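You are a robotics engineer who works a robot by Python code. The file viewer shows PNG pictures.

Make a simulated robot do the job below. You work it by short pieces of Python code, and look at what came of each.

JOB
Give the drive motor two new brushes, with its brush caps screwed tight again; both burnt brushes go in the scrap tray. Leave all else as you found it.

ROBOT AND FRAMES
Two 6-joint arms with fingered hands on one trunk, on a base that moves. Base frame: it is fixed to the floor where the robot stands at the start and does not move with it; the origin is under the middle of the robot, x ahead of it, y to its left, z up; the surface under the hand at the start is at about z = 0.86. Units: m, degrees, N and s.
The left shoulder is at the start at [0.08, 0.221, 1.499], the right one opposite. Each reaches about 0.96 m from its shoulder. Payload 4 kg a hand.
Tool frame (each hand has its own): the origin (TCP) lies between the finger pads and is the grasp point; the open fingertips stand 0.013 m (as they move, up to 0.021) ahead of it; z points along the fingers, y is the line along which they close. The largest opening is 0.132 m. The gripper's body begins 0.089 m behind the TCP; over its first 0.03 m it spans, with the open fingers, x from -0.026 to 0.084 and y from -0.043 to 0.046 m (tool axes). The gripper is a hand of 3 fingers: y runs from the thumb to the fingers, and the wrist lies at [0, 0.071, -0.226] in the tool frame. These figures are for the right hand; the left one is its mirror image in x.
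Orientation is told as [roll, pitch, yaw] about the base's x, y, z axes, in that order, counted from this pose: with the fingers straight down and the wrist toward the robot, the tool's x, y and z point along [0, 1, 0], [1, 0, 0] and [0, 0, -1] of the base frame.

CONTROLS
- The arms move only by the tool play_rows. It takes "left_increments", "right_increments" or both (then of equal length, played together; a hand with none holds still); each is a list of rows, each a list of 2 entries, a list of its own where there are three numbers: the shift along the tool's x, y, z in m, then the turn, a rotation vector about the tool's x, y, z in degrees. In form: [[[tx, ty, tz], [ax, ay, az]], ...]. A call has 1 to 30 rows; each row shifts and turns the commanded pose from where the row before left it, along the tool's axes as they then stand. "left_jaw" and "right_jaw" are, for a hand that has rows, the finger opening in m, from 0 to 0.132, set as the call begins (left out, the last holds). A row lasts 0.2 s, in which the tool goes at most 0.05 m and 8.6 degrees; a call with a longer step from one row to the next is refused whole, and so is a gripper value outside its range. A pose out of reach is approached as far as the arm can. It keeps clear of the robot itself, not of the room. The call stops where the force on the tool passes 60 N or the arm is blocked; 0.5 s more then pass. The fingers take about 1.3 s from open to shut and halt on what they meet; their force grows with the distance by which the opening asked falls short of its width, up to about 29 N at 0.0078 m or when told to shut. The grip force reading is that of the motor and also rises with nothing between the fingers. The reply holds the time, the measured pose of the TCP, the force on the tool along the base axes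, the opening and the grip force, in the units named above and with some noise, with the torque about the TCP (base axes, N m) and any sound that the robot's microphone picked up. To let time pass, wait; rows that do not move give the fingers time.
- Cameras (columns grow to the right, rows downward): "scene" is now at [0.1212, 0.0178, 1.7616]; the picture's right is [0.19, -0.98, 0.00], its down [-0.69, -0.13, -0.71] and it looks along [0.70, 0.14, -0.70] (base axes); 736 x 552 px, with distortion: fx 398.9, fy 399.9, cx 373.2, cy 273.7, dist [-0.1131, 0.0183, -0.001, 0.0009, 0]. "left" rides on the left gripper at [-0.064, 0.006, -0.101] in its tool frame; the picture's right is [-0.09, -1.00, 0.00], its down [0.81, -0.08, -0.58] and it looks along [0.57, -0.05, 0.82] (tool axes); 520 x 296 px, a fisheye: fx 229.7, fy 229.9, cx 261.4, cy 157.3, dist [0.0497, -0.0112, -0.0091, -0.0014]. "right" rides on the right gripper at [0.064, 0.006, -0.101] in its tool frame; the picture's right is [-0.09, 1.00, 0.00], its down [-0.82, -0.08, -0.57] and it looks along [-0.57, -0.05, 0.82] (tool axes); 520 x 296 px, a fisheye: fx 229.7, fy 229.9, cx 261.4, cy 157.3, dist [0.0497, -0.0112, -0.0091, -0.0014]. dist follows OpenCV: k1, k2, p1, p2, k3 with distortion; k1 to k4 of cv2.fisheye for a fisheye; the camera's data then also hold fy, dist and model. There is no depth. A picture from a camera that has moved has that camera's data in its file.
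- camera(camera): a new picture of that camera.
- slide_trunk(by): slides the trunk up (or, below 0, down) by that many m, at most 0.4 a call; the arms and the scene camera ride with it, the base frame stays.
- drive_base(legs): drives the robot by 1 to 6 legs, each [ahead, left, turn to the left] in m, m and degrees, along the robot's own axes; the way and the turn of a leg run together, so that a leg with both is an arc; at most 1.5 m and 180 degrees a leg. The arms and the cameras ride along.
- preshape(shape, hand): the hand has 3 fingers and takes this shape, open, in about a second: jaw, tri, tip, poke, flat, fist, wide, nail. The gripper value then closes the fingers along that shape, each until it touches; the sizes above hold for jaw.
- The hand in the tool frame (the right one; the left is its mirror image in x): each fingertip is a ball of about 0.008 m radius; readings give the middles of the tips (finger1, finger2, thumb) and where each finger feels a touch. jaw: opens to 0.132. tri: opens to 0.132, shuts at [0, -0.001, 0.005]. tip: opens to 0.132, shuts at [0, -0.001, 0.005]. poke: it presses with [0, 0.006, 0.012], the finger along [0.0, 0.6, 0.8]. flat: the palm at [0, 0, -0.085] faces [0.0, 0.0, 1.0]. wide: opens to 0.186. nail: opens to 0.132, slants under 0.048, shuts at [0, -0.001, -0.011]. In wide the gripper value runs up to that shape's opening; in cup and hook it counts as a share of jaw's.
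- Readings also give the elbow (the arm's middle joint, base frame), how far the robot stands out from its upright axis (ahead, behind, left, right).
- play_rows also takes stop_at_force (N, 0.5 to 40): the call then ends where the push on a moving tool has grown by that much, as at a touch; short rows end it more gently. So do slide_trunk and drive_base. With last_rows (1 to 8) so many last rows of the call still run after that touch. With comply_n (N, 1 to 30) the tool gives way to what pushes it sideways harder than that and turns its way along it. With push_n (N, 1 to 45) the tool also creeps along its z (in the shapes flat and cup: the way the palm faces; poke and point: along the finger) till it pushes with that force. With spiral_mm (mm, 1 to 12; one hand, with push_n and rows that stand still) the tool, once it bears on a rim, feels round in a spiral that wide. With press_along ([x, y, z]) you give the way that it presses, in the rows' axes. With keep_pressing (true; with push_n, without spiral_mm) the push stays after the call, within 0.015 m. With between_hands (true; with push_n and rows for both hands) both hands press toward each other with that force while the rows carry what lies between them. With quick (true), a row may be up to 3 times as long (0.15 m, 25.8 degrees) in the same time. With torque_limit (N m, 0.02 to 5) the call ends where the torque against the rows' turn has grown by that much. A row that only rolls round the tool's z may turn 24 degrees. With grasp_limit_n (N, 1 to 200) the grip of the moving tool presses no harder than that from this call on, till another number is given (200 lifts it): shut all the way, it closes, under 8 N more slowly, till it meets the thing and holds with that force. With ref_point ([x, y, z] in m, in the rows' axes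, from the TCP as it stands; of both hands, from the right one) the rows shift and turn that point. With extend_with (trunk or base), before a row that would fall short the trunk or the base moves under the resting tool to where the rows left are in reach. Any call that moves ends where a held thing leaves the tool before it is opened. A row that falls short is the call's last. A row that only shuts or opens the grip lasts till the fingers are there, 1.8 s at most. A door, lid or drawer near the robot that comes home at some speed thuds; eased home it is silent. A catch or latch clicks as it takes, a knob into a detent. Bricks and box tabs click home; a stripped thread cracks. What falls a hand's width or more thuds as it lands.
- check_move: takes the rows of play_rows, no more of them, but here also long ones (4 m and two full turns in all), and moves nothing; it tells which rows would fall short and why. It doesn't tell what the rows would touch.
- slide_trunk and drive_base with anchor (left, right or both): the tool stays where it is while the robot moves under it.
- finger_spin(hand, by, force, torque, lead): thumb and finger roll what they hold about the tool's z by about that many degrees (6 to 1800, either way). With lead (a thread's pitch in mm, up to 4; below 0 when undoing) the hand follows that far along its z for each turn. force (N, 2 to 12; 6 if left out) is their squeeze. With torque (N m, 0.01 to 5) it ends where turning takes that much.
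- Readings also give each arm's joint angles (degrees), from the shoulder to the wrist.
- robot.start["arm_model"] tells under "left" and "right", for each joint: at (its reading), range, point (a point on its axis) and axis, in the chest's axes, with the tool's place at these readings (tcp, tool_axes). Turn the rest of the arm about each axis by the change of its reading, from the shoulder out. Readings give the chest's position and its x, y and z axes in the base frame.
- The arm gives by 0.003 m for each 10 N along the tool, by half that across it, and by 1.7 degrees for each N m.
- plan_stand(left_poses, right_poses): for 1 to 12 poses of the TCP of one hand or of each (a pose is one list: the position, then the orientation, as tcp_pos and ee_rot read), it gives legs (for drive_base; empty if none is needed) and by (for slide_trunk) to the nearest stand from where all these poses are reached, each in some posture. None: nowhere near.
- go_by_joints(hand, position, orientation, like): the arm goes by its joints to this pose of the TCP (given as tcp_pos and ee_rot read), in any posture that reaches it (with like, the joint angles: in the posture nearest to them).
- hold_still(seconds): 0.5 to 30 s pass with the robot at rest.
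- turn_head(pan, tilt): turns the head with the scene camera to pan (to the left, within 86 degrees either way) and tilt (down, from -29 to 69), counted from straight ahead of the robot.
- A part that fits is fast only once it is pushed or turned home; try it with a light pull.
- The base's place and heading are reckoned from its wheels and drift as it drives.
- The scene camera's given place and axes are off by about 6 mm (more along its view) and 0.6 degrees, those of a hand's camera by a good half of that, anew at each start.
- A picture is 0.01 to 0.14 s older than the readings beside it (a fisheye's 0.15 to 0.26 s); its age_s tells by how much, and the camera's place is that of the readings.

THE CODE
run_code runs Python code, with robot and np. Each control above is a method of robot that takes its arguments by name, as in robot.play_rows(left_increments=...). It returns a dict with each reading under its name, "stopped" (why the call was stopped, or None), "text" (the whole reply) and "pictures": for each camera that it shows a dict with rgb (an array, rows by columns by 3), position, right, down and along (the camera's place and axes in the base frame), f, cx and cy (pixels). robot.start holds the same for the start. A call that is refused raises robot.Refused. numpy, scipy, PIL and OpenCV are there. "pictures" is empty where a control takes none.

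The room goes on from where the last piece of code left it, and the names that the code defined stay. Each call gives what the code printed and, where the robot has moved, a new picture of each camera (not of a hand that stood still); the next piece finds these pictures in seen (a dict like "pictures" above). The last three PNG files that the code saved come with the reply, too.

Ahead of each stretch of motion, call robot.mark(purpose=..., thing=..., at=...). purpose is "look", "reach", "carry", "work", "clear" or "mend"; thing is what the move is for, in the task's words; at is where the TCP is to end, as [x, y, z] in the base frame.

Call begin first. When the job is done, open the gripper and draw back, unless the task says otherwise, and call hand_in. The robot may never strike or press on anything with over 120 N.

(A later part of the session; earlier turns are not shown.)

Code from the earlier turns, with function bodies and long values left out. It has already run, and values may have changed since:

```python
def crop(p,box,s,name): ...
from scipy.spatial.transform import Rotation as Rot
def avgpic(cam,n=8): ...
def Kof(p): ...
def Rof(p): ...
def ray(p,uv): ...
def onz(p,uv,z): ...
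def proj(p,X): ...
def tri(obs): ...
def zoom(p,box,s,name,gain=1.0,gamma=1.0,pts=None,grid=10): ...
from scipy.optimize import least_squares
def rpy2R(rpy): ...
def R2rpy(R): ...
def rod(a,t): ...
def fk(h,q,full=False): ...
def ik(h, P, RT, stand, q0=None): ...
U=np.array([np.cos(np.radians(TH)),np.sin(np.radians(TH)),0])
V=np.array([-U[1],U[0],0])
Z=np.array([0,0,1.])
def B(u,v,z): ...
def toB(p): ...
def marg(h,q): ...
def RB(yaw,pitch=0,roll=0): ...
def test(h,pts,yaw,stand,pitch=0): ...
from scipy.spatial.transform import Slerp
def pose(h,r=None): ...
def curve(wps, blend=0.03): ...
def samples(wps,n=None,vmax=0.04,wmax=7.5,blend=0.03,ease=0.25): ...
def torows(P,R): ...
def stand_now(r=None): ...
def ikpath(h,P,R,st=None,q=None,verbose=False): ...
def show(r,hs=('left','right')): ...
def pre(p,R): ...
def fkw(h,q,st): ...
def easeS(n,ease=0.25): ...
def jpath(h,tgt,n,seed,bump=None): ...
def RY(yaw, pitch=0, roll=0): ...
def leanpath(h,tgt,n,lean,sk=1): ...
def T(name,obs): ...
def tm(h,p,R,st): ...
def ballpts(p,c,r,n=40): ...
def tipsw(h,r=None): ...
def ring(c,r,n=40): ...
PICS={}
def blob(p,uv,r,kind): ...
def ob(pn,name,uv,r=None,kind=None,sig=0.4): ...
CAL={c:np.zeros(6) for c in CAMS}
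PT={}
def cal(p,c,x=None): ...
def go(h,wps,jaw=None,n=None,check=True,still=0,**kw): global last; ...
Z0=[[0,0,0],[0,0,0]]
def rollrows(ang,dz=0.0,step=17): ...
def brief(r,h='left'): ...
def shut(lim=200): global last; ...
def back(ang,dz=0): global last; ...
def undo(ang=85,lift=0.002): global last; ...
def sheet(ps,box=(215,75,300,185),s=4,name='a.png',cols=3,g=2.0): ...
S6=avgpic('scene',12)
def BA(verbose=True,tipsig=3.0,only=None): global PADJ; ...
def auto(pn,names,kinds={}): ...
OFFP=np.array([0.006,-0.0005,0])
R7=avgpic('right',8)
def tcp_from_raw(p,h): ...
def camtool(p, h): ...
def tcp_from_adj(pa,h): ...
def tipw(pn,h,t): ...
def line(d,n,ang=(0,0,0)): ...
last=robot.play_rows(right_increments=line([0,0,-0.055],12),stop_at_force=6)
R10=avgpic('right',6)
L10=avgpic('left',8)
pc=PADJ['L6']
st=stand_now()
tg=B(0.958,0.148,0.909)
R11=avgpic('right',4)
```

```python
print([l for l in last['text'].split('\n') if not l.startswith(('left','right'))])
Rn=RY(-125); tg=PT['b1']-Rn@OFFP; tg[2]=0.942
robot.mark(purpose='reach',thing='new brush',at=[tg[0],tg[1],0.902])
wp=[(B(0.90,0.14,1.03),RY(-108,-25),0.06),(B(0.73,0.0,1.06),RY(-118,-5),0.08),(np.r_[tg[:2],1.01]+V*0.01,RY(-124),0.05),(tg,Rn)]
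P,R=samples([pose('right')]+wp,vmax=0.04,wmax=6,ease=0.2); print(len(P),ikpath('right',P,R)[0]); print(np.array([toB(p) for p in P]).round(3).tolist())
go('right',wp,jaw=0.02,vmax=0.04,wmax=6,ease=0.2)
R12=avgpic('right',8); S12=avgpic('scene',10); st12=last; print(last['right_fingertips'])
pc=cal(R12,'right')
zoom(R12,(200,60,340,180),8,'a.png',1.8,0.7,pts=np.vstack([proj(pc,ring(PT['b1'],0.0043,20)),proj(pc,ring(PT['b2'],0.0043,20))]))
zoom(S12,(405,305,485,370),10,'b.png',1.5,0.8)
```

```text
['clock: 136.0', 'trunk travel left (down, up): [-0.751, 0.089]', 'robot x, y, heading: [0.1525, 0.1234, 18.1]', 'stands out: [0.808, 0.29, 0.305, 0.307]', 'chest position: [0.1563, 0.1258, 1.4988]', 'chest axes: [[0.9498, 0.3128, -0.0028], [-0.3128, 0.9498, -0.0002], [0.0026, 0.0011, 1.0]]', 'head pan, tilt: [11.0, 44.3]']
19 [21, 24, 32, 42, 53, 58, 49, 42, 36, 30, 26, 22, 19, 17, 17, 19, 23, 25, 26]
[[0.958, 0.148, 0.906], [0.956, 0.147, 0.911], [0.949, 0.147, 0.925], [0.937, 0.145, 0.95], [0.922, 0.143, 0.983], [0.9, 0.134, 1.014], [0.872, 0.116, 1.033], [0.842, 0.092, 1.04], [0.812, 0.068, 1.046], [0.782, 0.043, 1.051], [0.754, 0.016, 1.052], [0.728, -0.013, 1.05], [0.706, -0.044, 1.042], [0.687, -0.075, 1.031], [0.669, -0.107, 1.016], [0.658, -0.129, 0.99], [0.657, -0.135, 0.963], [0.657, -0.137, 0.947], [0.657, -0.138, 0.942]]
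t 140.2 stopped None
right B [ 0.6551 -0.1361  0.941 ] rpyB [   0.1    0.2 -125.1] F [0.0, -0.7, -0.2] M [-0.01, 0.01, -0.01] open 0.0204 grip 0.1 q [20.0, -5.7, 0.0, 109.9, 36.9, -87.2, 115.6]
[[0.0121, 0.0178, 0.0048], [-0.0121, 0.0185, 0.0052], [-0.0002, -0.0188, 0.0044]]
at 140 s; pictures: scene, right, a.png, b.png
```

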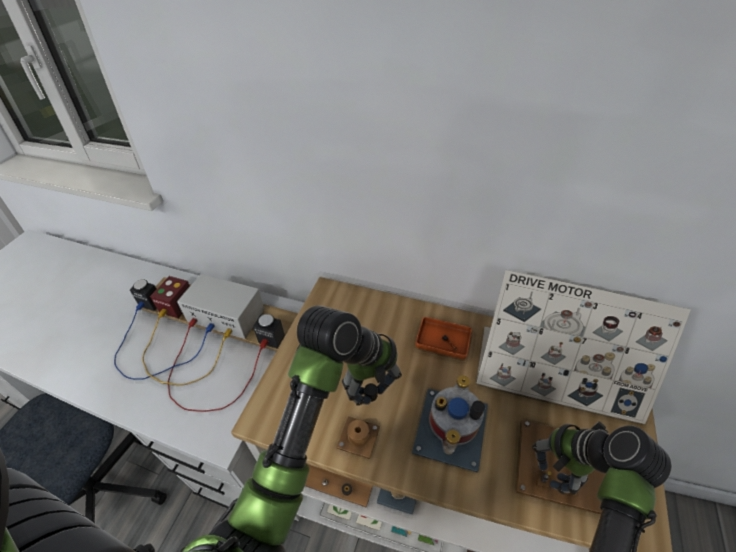

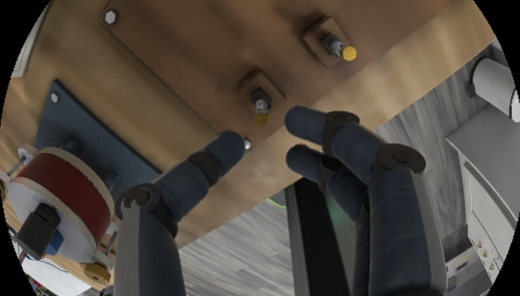

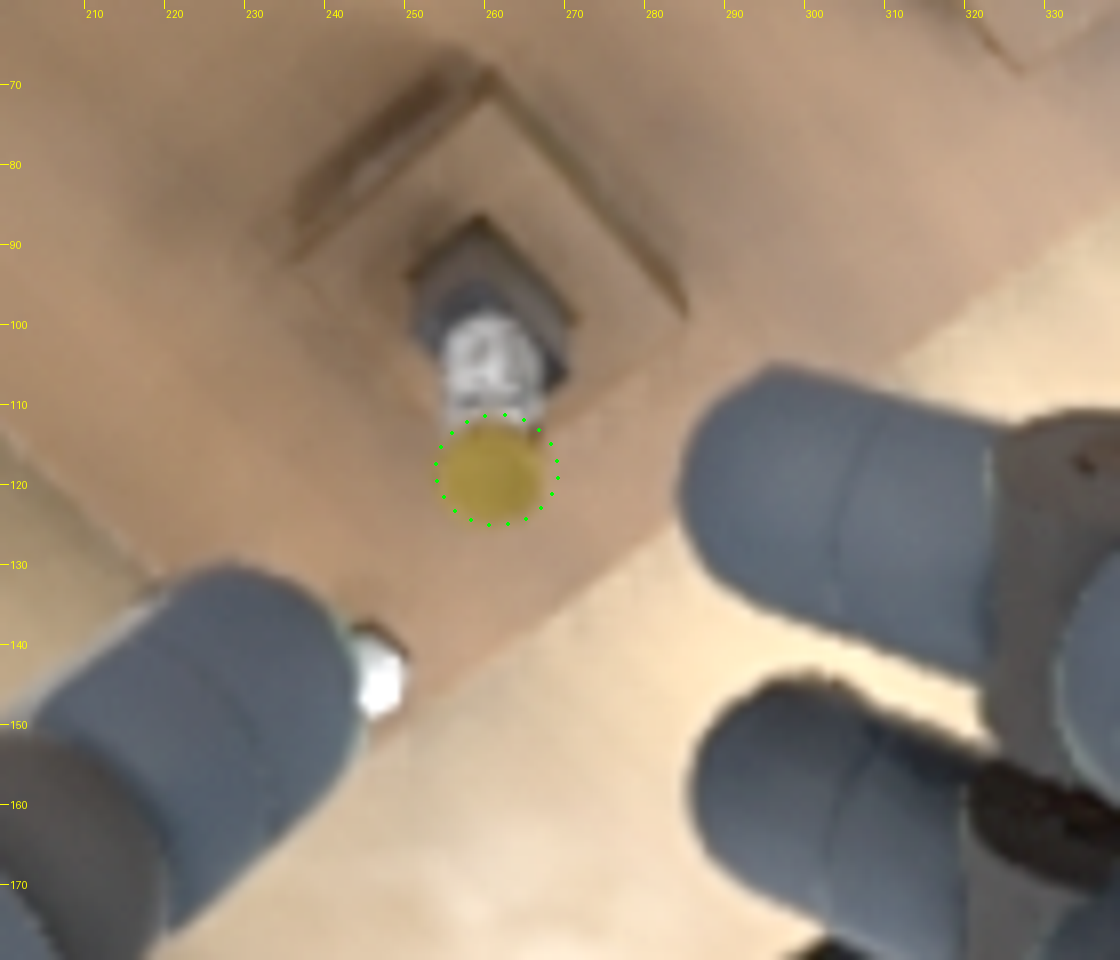

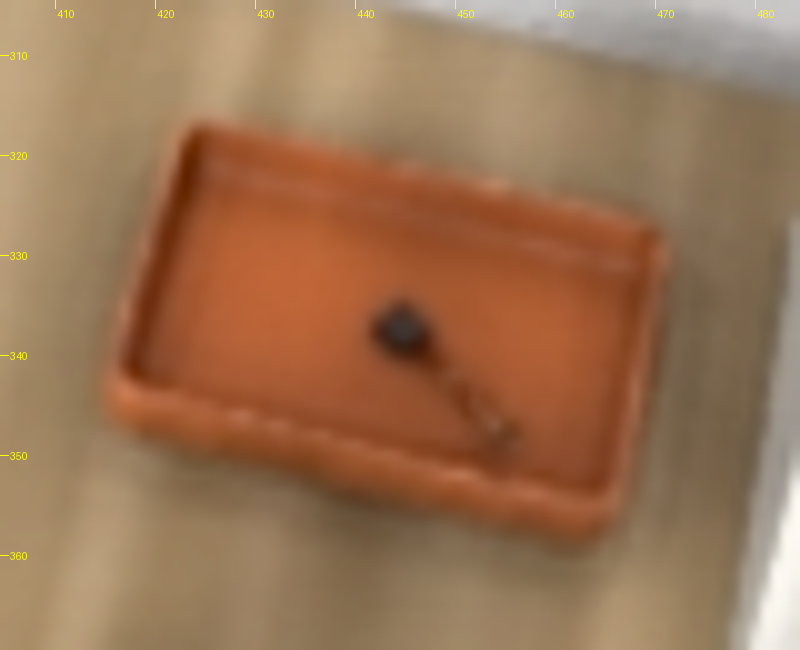

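```python
PICS['R12']=(R12,'right',1)
auto('R12',['bBL','sBR','b2'])
ob('R12','b1',(260.8,119.2),sig=.3)
ob('R12','k1',(260.8,71.7),sig=.7);ob('R1','k1',(284.3,68.2),sig=.7)
ob('R12','k2',(328.5,14.5),sig=30);ob('R1','k2',(328.2,39.8),sig=.7);ob('R0','k2',(297.8,16.8),sig=.7)
BA(only=['hL','b1','b2','k1','k2'])
pc=PADJ['R12'];P,R=tcp_from_adj(pc,'right'); print('tcp vis',toB(P),R2rpy(R),'b1 in tool',R.T@(PT['b1']-P))
def rect(c,a,b,z,n=8):
    cs=[(a,b),(a,-b),(-a,-b),(-a,b),(a,b)];o=[]
    for i in range(4):
        for s in np.linspace(0,1,n,endpoint=False):
            x=cs[i][0]+(cs[i+1][0]-cs[i][0])*s;y=cs[i][1]+(cs[i+1][1]-cs[i][1])*s;o.append(np.r_[c[:2],z]+U*x+V*y)
    return np.array(o)
for z in (0.883,0.886,0.889,0.892):
    print(z,[((toB(onz(pc,uv,z))-toB(PT['b1']))[:2]*1000).round(1).tolist() for uv in [(260.8,71.7),(236,92.5),(285,100),(259.5,86.5),(250,94),(271.5,100)]])
for z in (0.897,0.900,0.903,0.906):
    print(z,[((toB(onz(pc,uv,z))-toB(PT['b1']))[:2]*1000).round(1).tolist() for uv in [(259.7,95),(251,101),(270.3,107)]])
zoom(R12,(235,65,295,130),15,'a.png',2.2,0.8,grid=5)
zoom(R12,(298,10,362,75),15,'b.png',2.0,0.8,grid=5)
zoom(R7,(435,105,500,150),16,'c.png',2.0,0.8,grid=5)
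```

```text
R12 bBL [110.9  15.7] [-1.1  1.3]
R12 sBR [54.4 96.3] [-0.6  1.2]
R12 b2 [349.7  52.1] [-0.4  1.1]
scene [ 1.5 -1.2  4.8] [-0.09 -0.05 -0.39]
left [ 1.3  3.6 10.4] [-0.04  0.14  0.29]
right [-2.5 -0.1  2.2] [-0.04  0.2  -0.07]
drift [-0.0035 -0.003   0.0005] rms 0.49310901887765396
b1 [ 0.662  -0.1409  0.9233] [0.8 0.7 1.6]
b2 [ 0.6626 -0.2006  0.9233] [0.8 0.7 1.6]
hL [0.7289 0.1082 0.9742] [0.6 0.6 1.2]
k1 [ 0.6737 -0.1507  0.8759] [2.1 1.1 8.8]
k2 [ 0.6763 -0.2121  0.8844] [0.9 0.9 3.1]
{'S0': [-0.1, -0.1, 0.0], 'R0': [0.0, -0.1, -0.4], 'L0': [0.1, 0.3, -0.2], 'R1': [-0.8, 0.5, -0.2], 'L1': [0.9, -0.2, -0.3], 'S2': [0.1, 0.1, -0.0], 'R2': [0.1, 1.0, -0.1], 'L2': [-0.2, 1.2, 0.0], 'L3': [-0.8, -0.6, 0.6], 'L6': [0.0, -0.5, -0.1], 'R6': [-0.0, -0.4, 0.4], 'S6': [0.0, 0.1, 0.0], 'R7': [0.4, -0.4, 0.8], 'R12': [0.1, -0.3, -0.4]}
res L6 sFL [ 1. -1.]
res S6 hL [ 0.2 -1.3]
tips [-0.4 -0.6 -0.2  0.2  0.1  0.2  0.  -0.8 -0.2 -0.2 -0.3  0.7]
tcp vis [ 0.6552 -0.1379  0.9412] [   0.0165    0.1582 -113.6719] b1 in tool [ 0.0073 -0.0014  0.0179]
0.883 [[13.2, -11.0], [13.2, 12.3], [-14.0, -10.9], [5.6, -3.4], [5.7, 5.5], [-7.7, -3.4]]
0.886 [[13.8, -11.5], [13.7, 11.3], [-12.9, -11.4], [6.3, -4.0], [6.4, 4.7], [-6.8, -4.0]]
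0.889 [[14.4, -12.0], [14.3, 10.4], [-11.8, -11.9], [7.0, -4.6], [7.1, 3.9], [-5.8, -4.6]]
0.892 [[14.9, -12.5], [14.8, 9.5], [-10.7, -12.4], [7.7, -5.3], [7.8, 3.1], [-4.9, -5.3]]
0.897 [[4.4, -2.6], [4.9, 4.5], [-6.7, -2.5]]
0.9 [[5.2, -3.3], [5.7, 3.6], [-5.6, -3.2]]
0.903 [[6.0, -4.0], [6.5, 2.8], [-4.6, -4.0]]
0.906 [[6.8, -4.8], [7.3, 1.9], [-3.6, -4.7]]
at 140 s; pictures: a.png, b.png, c.png
```

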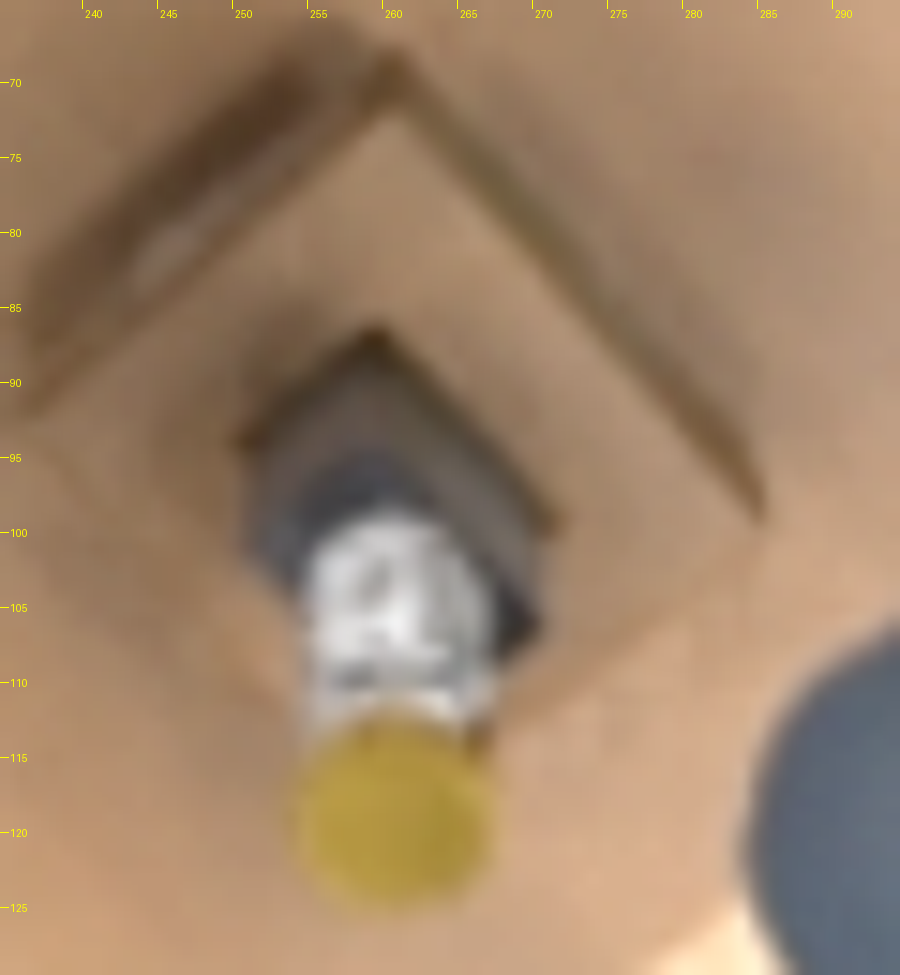

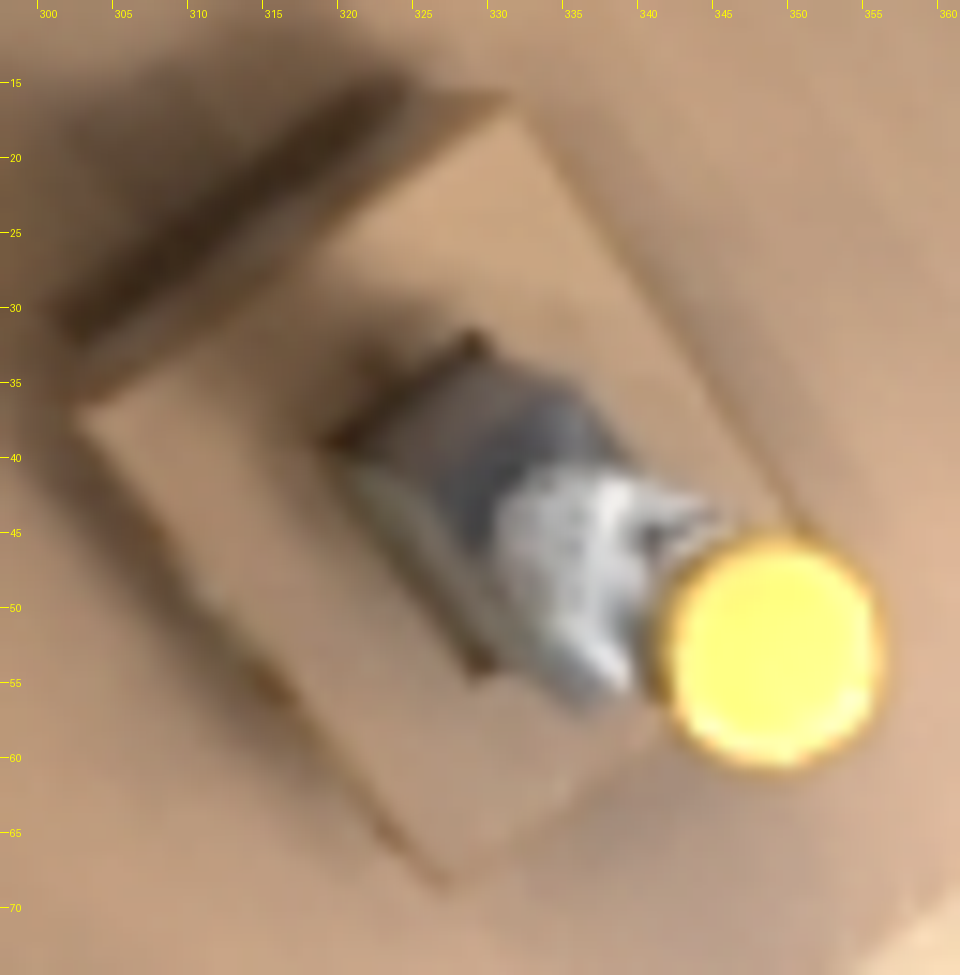

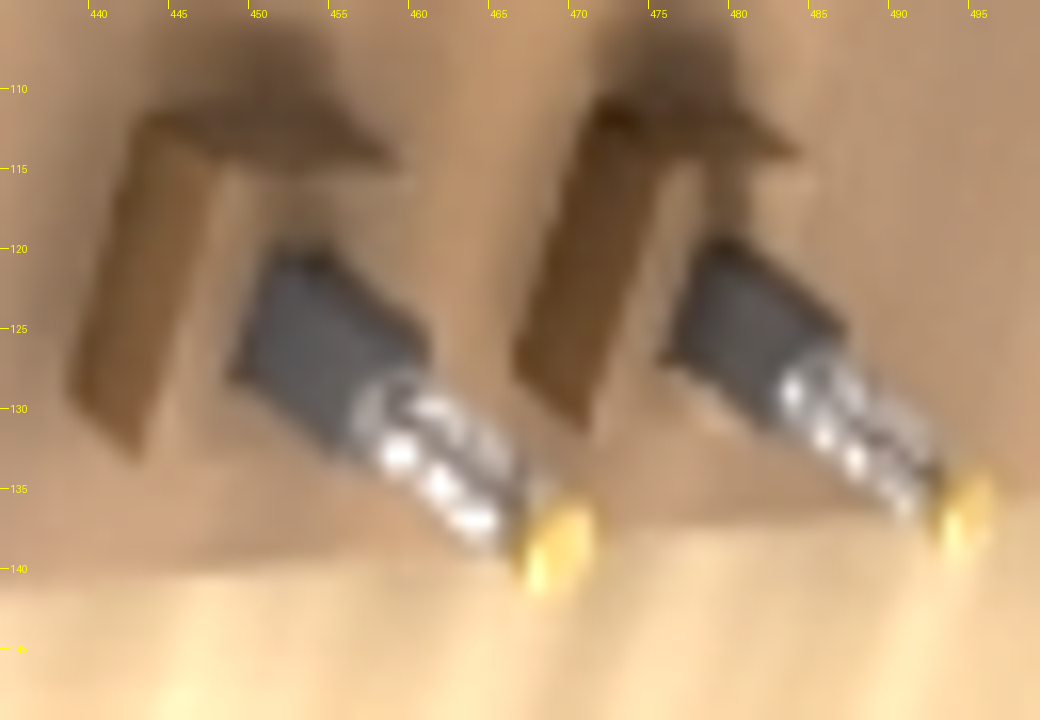

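```python
last=robot.play_rows(right_increments=line([0.0013,-0.0007,0.0405],7),right_jaw=0.014,stop_at_force=3); brief(last,'right')
R13=avgpic('right',8); st13=last
def pnp(p,h,obs,sp=0.002,sr=0.25):
    # obs: list of (X, uv, sigma); returns the adjusted camera
    def f(x):
        pc=cal(p,0,np.r_[CAL[h],x]); return np.r_[np.concatenate([(proj(pc,X)[0]-np.array(uv))/s for X,uv,s in obs]),x[:3]/sp,x[3:]/np.radians(sr)]
    s=least_squares(f,np.zeros(6),x_scale=0.001,loss='soft_l1',f_scale=1.5); print('pnp shift',(s.x[:3]*1000).round(1),np.degrees(s.x[3:]).round(2),'res',s.fun[:2*len(obs)].round(1))
    return cal(p,0,np.r_[CAL[h],s.x])
def find(p,h,names):
    pc=cal(p,h);o=[]
    for n in names:
        uv=proj(pc,PT[n])[0]; d=np.linalg.norm(PT[n]-pc['position'])
        if not(5<uv[0]<515 and 5<uv[1]<290): continue
        kind,rad=('dark',0.0022) if n[0]=='n' else ('dark',0.004) if n=='wH' else ('gold',0.004) if n in('b1','b2') else ('screw',0.0048)
        r=max(rad/d*p['f'],1.5); nuv=blob(p,uv,r,kind); nuv=blob(p,nuv,r,kind); o.append((PT[n],nuv,0.7 if n[0]=='n' else 0.4)); print(n,np.round(nuv,1),np.round(nuv-uv,1),end='; ')
    print(); return o
pc=pnp(R13,'right',find(R13,'right',['bBL','sBR','b1','b2']))
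P,R=tcp_from_adj(pc,'right'); print('tcp vis',toB(P),R2rpy(R),'b1 in tool',R.T@(PT['b1']-P))
zoom(R13,(215,80,325,185),9,'a.png',2.0,0.8,pts=np.vstack([proj(pc,ring(PT['b1'],0.004,20)),proj(pc,rect(PT['b1'],0.0055,0.0035,0.9005)),proj(pc,rect(PT['b1'],0.0135,0.0115,0.8855))]))
```

```text
t 142.5 None [ 0.6595 -0.1394  0.9019] yaw -125.1 F [-0.5, 0.1, 0.2] M [-0.04, 0.0, 0.04] open 0.0137 g 0.0 tips [ 0.0145  0.0053  0.0155  0.0062 -0.016   0.0036] []
bBL [77.5 26.1] [ 0.9 -0.4]; sBR [ 28.5 117.9] [ 0.5 -0.6]; b1 [268.3 169.7] [5.8 2.7]; b2 [385.6  78.3] [-1.3 -2.4]; 
pnp shift [0.1 0.8 1.3] [-0.21  0.09 -0.09] res [  0.4   0.    0.1   1.1 -11.1 -12.6   2.2   1.2]
tcp vis [ 0.6577 -0.1383  0.9018] [   0.0122   -0.0347 -113.748 ] b1 in tool [ 0.005  -0.0003 -0.0215]
at 142 s; pictures: scene, right, a.png
```

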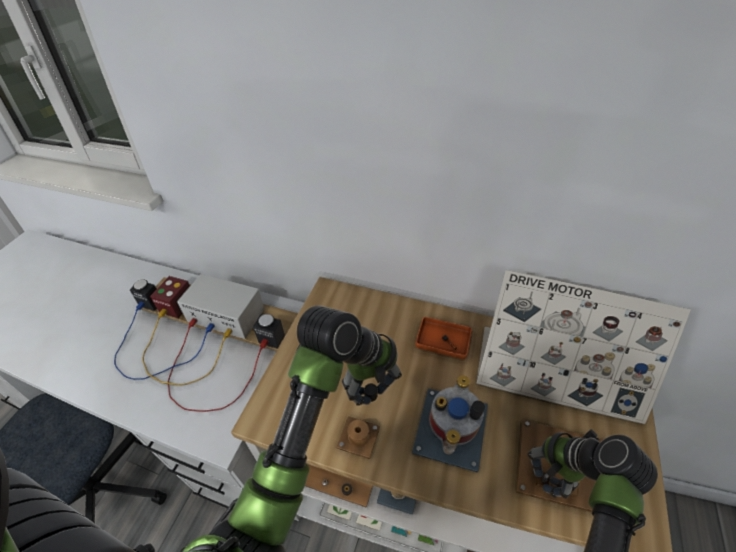

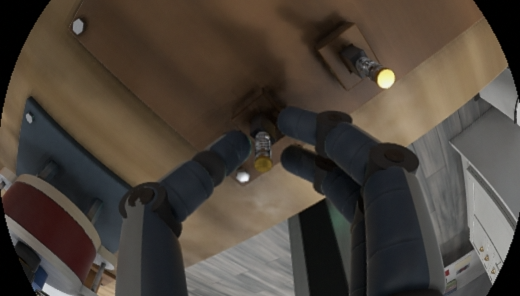

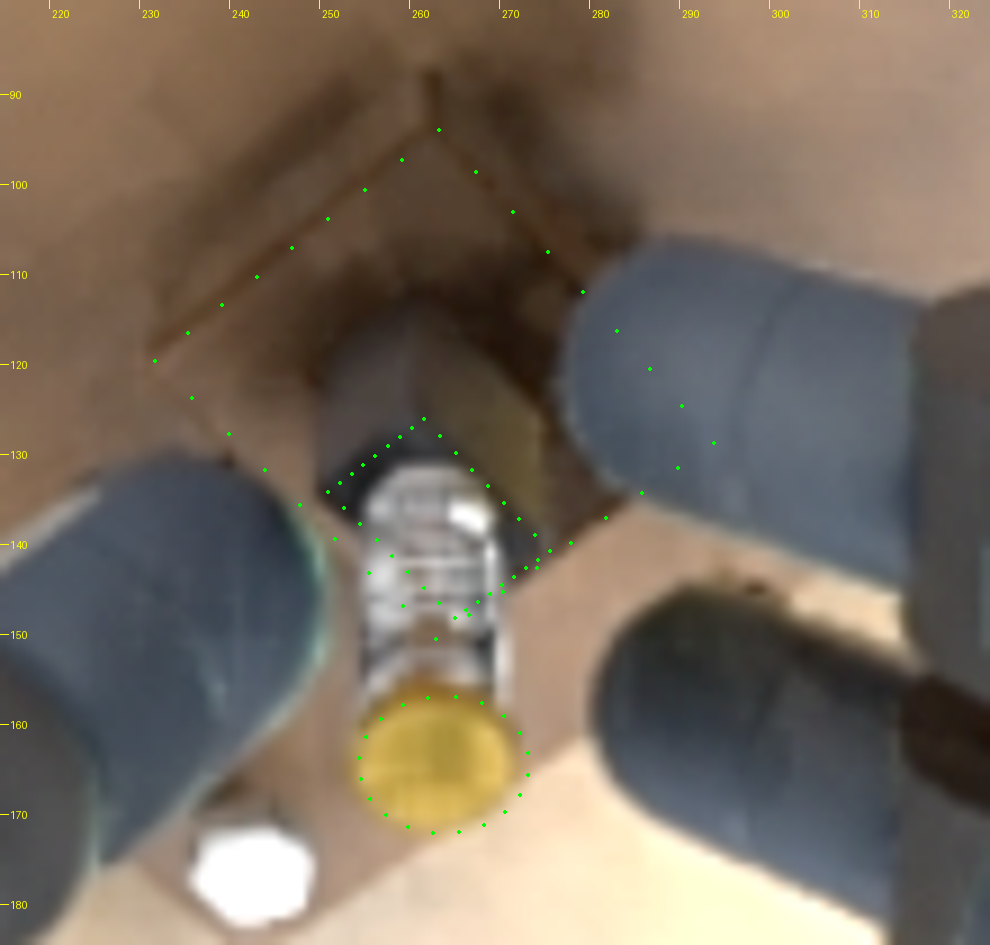

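```python
last=robot.play_rows(right_increments=[[[-0.0007,0,0.0016],[0,0,0]]]); brief(last,'right')
last=robot.play_rows(right_increments=[Z0]*3,right_jaw=0.0,grasp_limit_n=12); brief(last,'right'); print(last['right_fingertips'],last.get('right_touch'))
R14=avgpic('right',8); st14=last
zoom(R14,(215,80,325,185),9,'a.png',2.0,0.8)
```

```text
t 143.2 None [ 0.6574 -0.1366  0.8996] yaw -125.0 F [0.4, -0.5, 0.5] M [0.04, -0.02, 0.0] open 0.0137 g 0.1 tips [ 0.0145  0.0053  0.0155  0.0062 -0.016   0.0036] []
t 144.7 None [ 0.6574 -0.1366  0.8995] yaw -125.2 F [-0.14, -0.02, 0.0] M [-0.01, 0.01, -0.01] open 0.0007 g 12.1 tips [ 0.0098  0.0065  0.0004  0.0032 -0.0068  0.0025] []
[[0.0119, 0.0098, 0.0065], [-0.0126, 0.0004, 0.0032], [0.0003, -0.0068, 0.0025]] [[0.0076, 0.0048, 0.0053], None, [0.0015, -0.0023, 0.0034]]
at 145 s; pictures: scene, right, a.png
```

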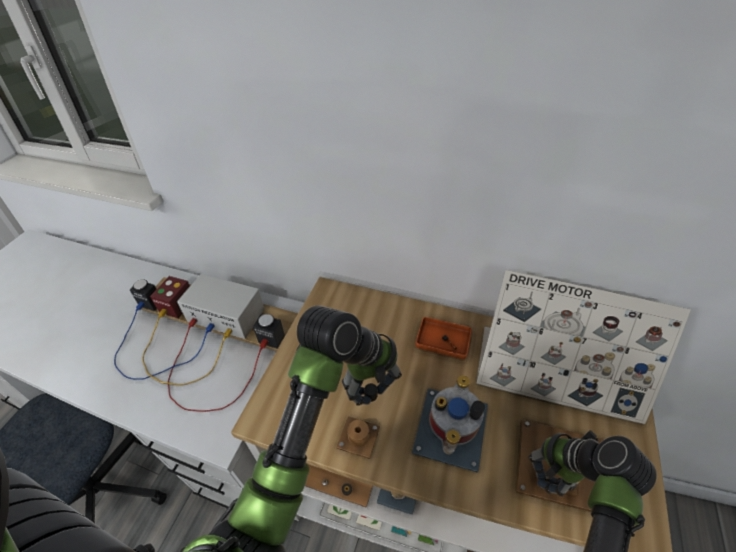

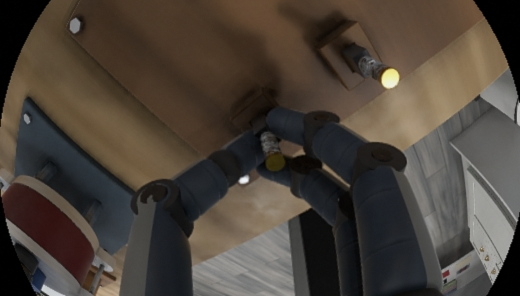

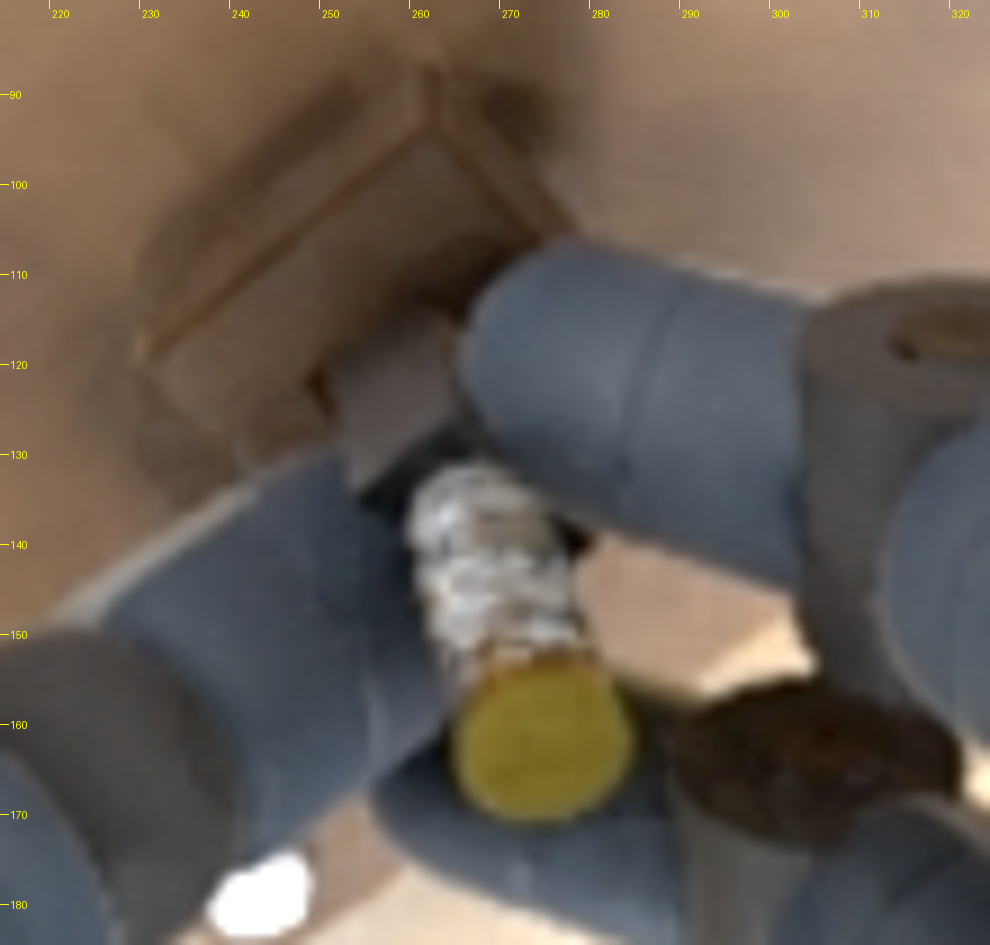

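```python
robot.mark(purpose='carry',thing='new brush',at=(pose('right')[0]+[0,0,0.035]).tolist())
last=robot.play_rows(right_increments=line([0,0,-0.035],8),stop_at_force=6); brief(last,'right'); print(last['right_fingertips'],last.get('right_touch'))
R15=avgpic('right',8); st15=last
zoom(R15,(215,70,325,185),9,'a.png',2.0,0.8)
```

```text
t 146.9 None [ 0.6558 -0.1379  0.9352] yaw -125.0 F [-0.2, 0.1, 0.4] M [0.02, 0.04, 0.01] open 0.0 g 12.1 tips [ 0.0098  0.0065  0.0004  0.0032 -0.0079  0.0035] []
[[0.0119, 0.0098, 0.0065], [-0.0126, 0.0004, 0.0032], [-0.0003, -0.0079, 0.0035]] [[0.0079, 0.0054, 0.005], None, [0.0026, -0.0024, 0.0036]]
at 147 s; pictures: scene, right, a.png
```

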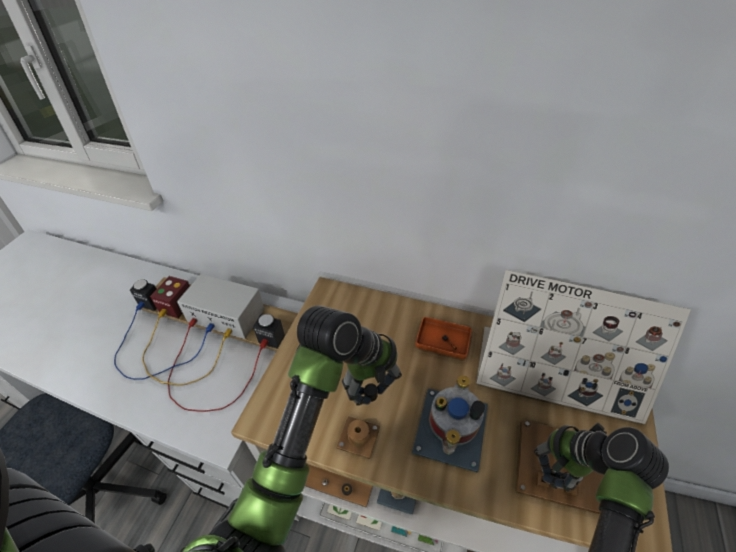

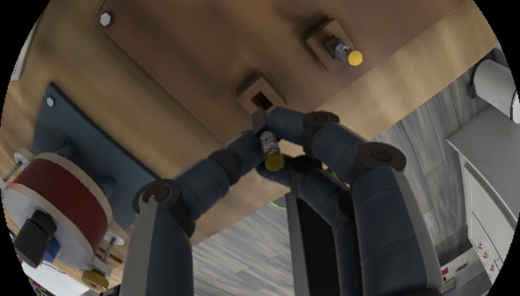

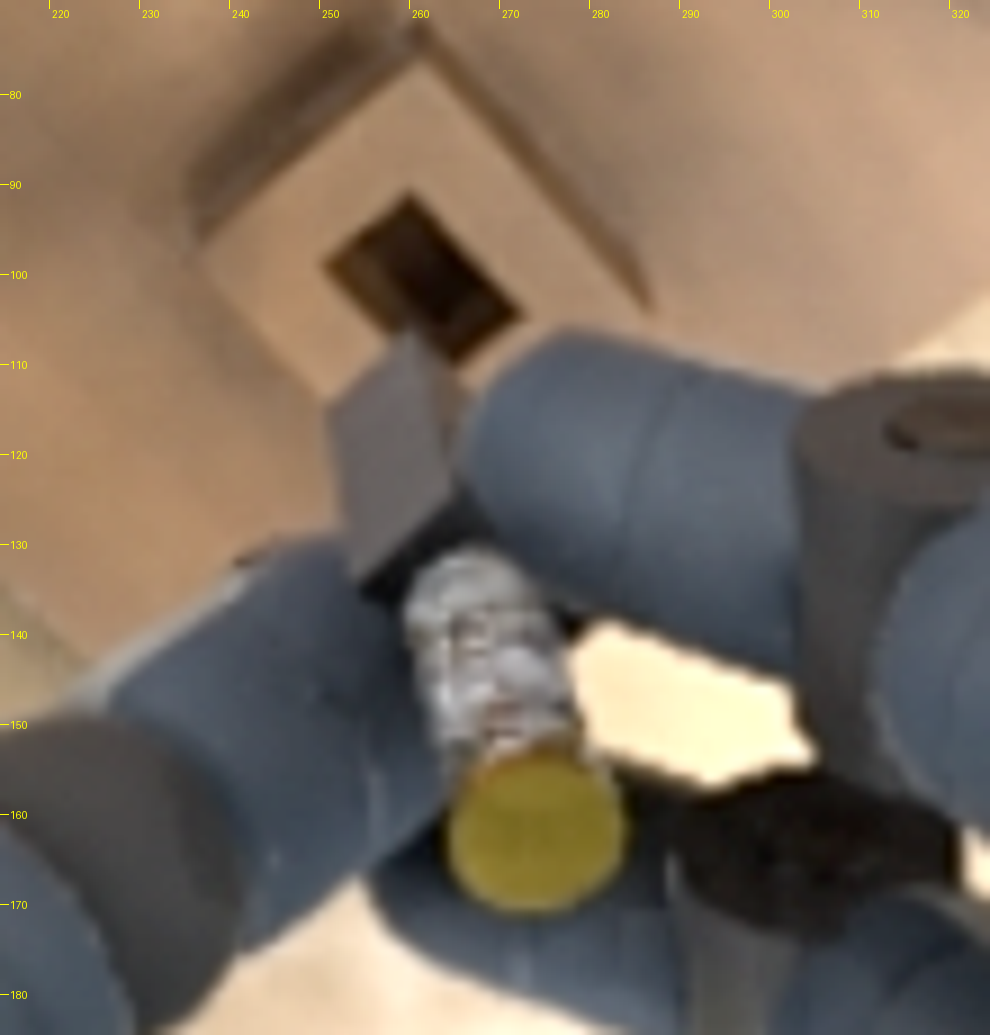

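```python
def brushpts(x):
    # x: block-top centre in the tool frame(3), rotvec(3) from the nominal, a, b, block length, spring length
    R=Rot.from_rotvec(x[3:6]).as_matrix()@RNOM; a,b,L,Sg=x[6:10]
    d={'disc':[0,0,Sg],'top':[0,0,0],'bot':[0,0,-L]}
    for nu,su in (('p',1),('m',-1)):
        for nv,sv in (('p',1),('m',-1)):
            d['t'+nu+nv]=[su*a,sv*b,0]; d['b'+nu+nv]=[su*a,sv*b,-L]
    return {k:x[:3]+R@np.array(v) for k,v in d.items()},R
RNOM=RY(-125).T@np.array([U,V,Z]).T
def fitbrush(views,ztop,dims=(0.0055,0.0035,0.026,0.0228),dsig=(.0003,.0003,.0015,.0007)):
    def f(x):
        pts,R=brushpts(x); r=[]
        for cam,obs in views:
            for k,(uv,s) in obs.items(): r.append((proj(cam,pts[k])[0]-np.array(uv))/s)
        r.append([(x[2]-ztop)/0.0007]); r.append((x[6:10]-np.array(dims))/np.array(dsig)); r.append(x[3:6]/0.15)
        return np.concatenate(r)
    s=least_squares(f,np.r_[0.006,0,ztop,0,0,0,dims],x_scale=0.001); sd=np.sqrt(np.diag(np.linalg.inv(s.jac.T@s.jac)))
    print('pos',(s.x[:3]*1000).round(1),(sd[:3]*1000).round(1),'rot',np.degrees(s.x[3:6]).round(1),np.degrees(sd[3:6]).round(1),'dims',(s.x[6:]*1000).round(1),'res',s.fun.round(1)); return s.x
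def wire(x):
    pts,R=brushpts(x); o=[]
    for a,b in [('tpp','tpm'),('tpm','tmm'),('tmm','tmp'),('tmp','tpp'),('bpp','bpm'),('bpm','bmm'),('tpp','bpp'),('tpm','bpm'),('tmm','bmm'),('bpp','bmp'),('tmp','bmp')]:
        o+= [pts[a]+(pts[b]-pts[a])*s for s in np.linspace(0,1,7)]
    t=np.linspace(0,2*np.pi,20); o+=list(pts['disc']+0.004*(np.outer(np.cos(t),R[:,0])+np.outer(np.sin(t),R[:,1])))
    return np.array(o)
CT=camtool(R15,'right')
o15={'disc':((274.3,161.8),.4),'tpm':((265,123.8),1),'tpp':((254.5,135.3),.8),'tmm':((280,139),1.2),'bpm':((260,106),.7),'bpp':((250.5,114.5),.7)}
xb=fitbrush([(CT,o15)],-0.0008)
zoom(R15,(235,95,300,180),12,'a.png',2.4,0.8,pts=proj(CT,wire(xb)),grid=5)
zoom(R15,(235,95,300,180),12,'b.png',2.4,0.8,grid=5)
```

```text
pos [ 6.5  1.7 -0.8] [0.5 0.2 0.7] rot [ 6.2 -1.9 -3.3] [0.5 1.1 2.5] dims [ 5.5  3.7 26.4 22.6] res [ 0.   0.1  0.2  0.8 -0.4 -0.9  0.1 -0.4 -0.3  0.1  0.4  0.1 -0.  -0.
  0.6  0.3 -0.3  0.7 -0.2 -0.4]
at 147 s; pictures: a.png, b.png
```

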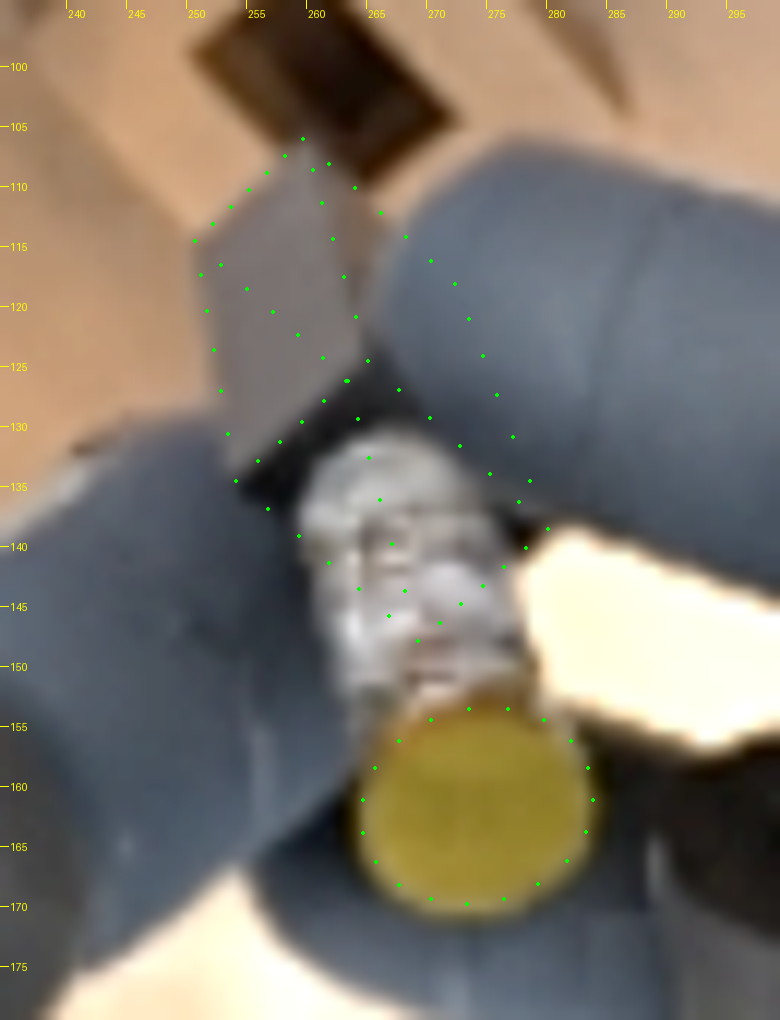

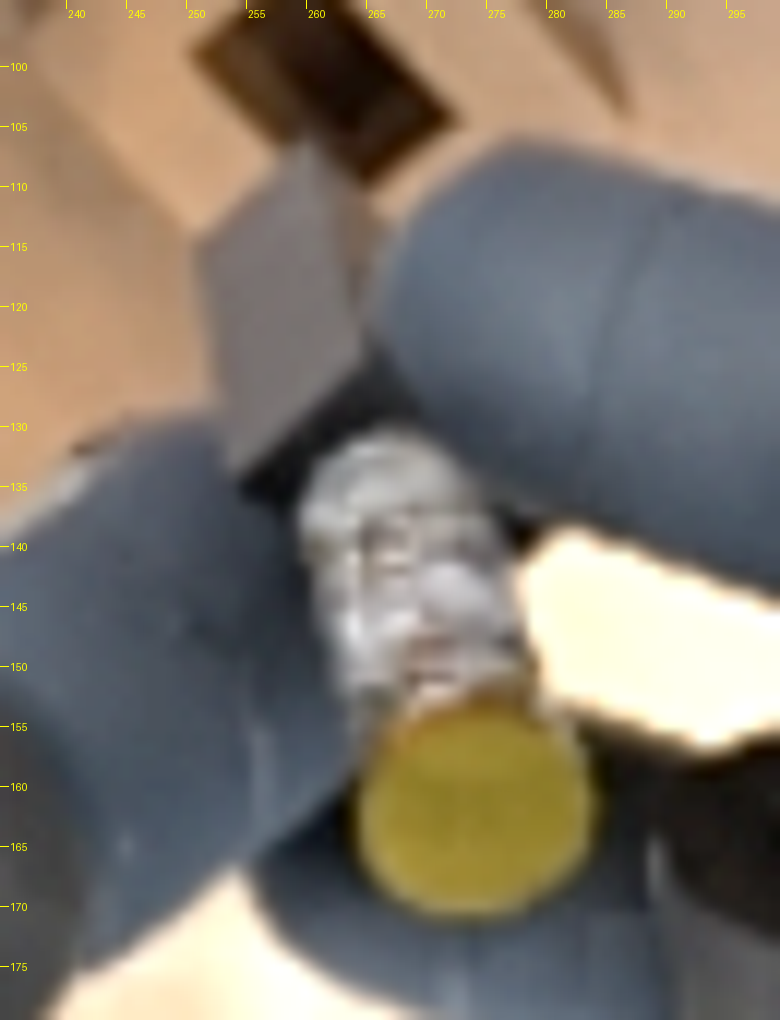

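```python
RSLOT=Rot.from_euler('z',0.75,degrees=True).as_matrix()@np.array([U,V,Z]).T
def handfor(xb,hole,gap):
    pts,Rb_=brushpts(xb); R=RSLOT@Rb_.T; return hole+Z*gap-R@pts['bot'],R
tg,Rt=handfor(xb,PT['hL'],0.006); print(toB(tg),R2rpy(Rt))
p0,Rq=pose('right')
robot.mark(purpose='carry',thing='new brush',at=(tg-Z*0.02).tolist())
Rm=Slerp([0,1],Rot.from_matrix([Rq,Rt]))
wp=[(B(0.675,-0.115,1.045),Rm(0.3).as_matrix(),0.06),(np.r_[tg[:2],1.045],Rt,0.03),(tg,Rt)]
P,R=samples([pose('right')]+wp,vmax=0.03,ease=0.25); print(len(P),ikpath('right',P,R)[0]); print(np.array([toB(p) for p in P]).round(3).tolist())
go('right',wp,vmax=0.03,ease=0.25)
print(last['right_fingertips'],last.get('right_touch'))
R16=avgpic('right',10); L16=avgpic('left',10); st16=last
zoom(R16,(225,70,310,180),10,'a.png',2.2,0.8,pts=proj(CT,wire(xb)),grid=5)
zoom(L16,(380,120,450,190),14,'b.png',1.8,0.7,grid=5)
```

```text
[0.7247 0.1135 1.0054] [   2.1308   -6.1172 -116.3151]
18 [26, 26, 25, 23, 20, 17, 16, 16, 17, 18, 20, 23, 21, 18, 17, 17, 17, 18]
[[0.656, -0.138, 0.935], [0.656, -0.137, 0.938], [0.658, -0.135, 0.948], [0.661, -0.132, 0.964], [0.665, -0.127, 0.987], [0.67, -0.118, 1.013], [0.677, -0.1, 1.033], [0.684, -0.075, 1.043], [0.69, -0.047, 1.045], [0.696, -0.02, 1.045], [0.702, 0.008, 1.045], [0.708, 0.036, 1.045], [0.714, 0.064, 1.045], [0.72, 0.091, 1.045], [0.724, 0.111, 1.035], [0.725, 0.113, 1.019], [0.725, 0.113, 1.009], [0.725, 0.113, 1.005]]
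t 150.7 stopped None
right B [0.7266 0.1124 1.0054] rpyB [   1.8   -6.2 -128. ] F [0.4, 0.6, 0.8] M [-0.04, 0.04, -0.01] open 0.0 grip 12.4 q [-19.0, 13.6, 0.0, 98.8, 13.1, -80.9, 154.6]
[[0.0121, 0.009, 0.005], [-0.0126, 0.0004, 0.0032], [0.0003, -0.0081, 0.003]] [[0.0081, 0.0044, 0.0047], None, [0.0021, -0.0026, 0.0042]]
at 151 s; pictures: scene, right, a.png, b.png
```

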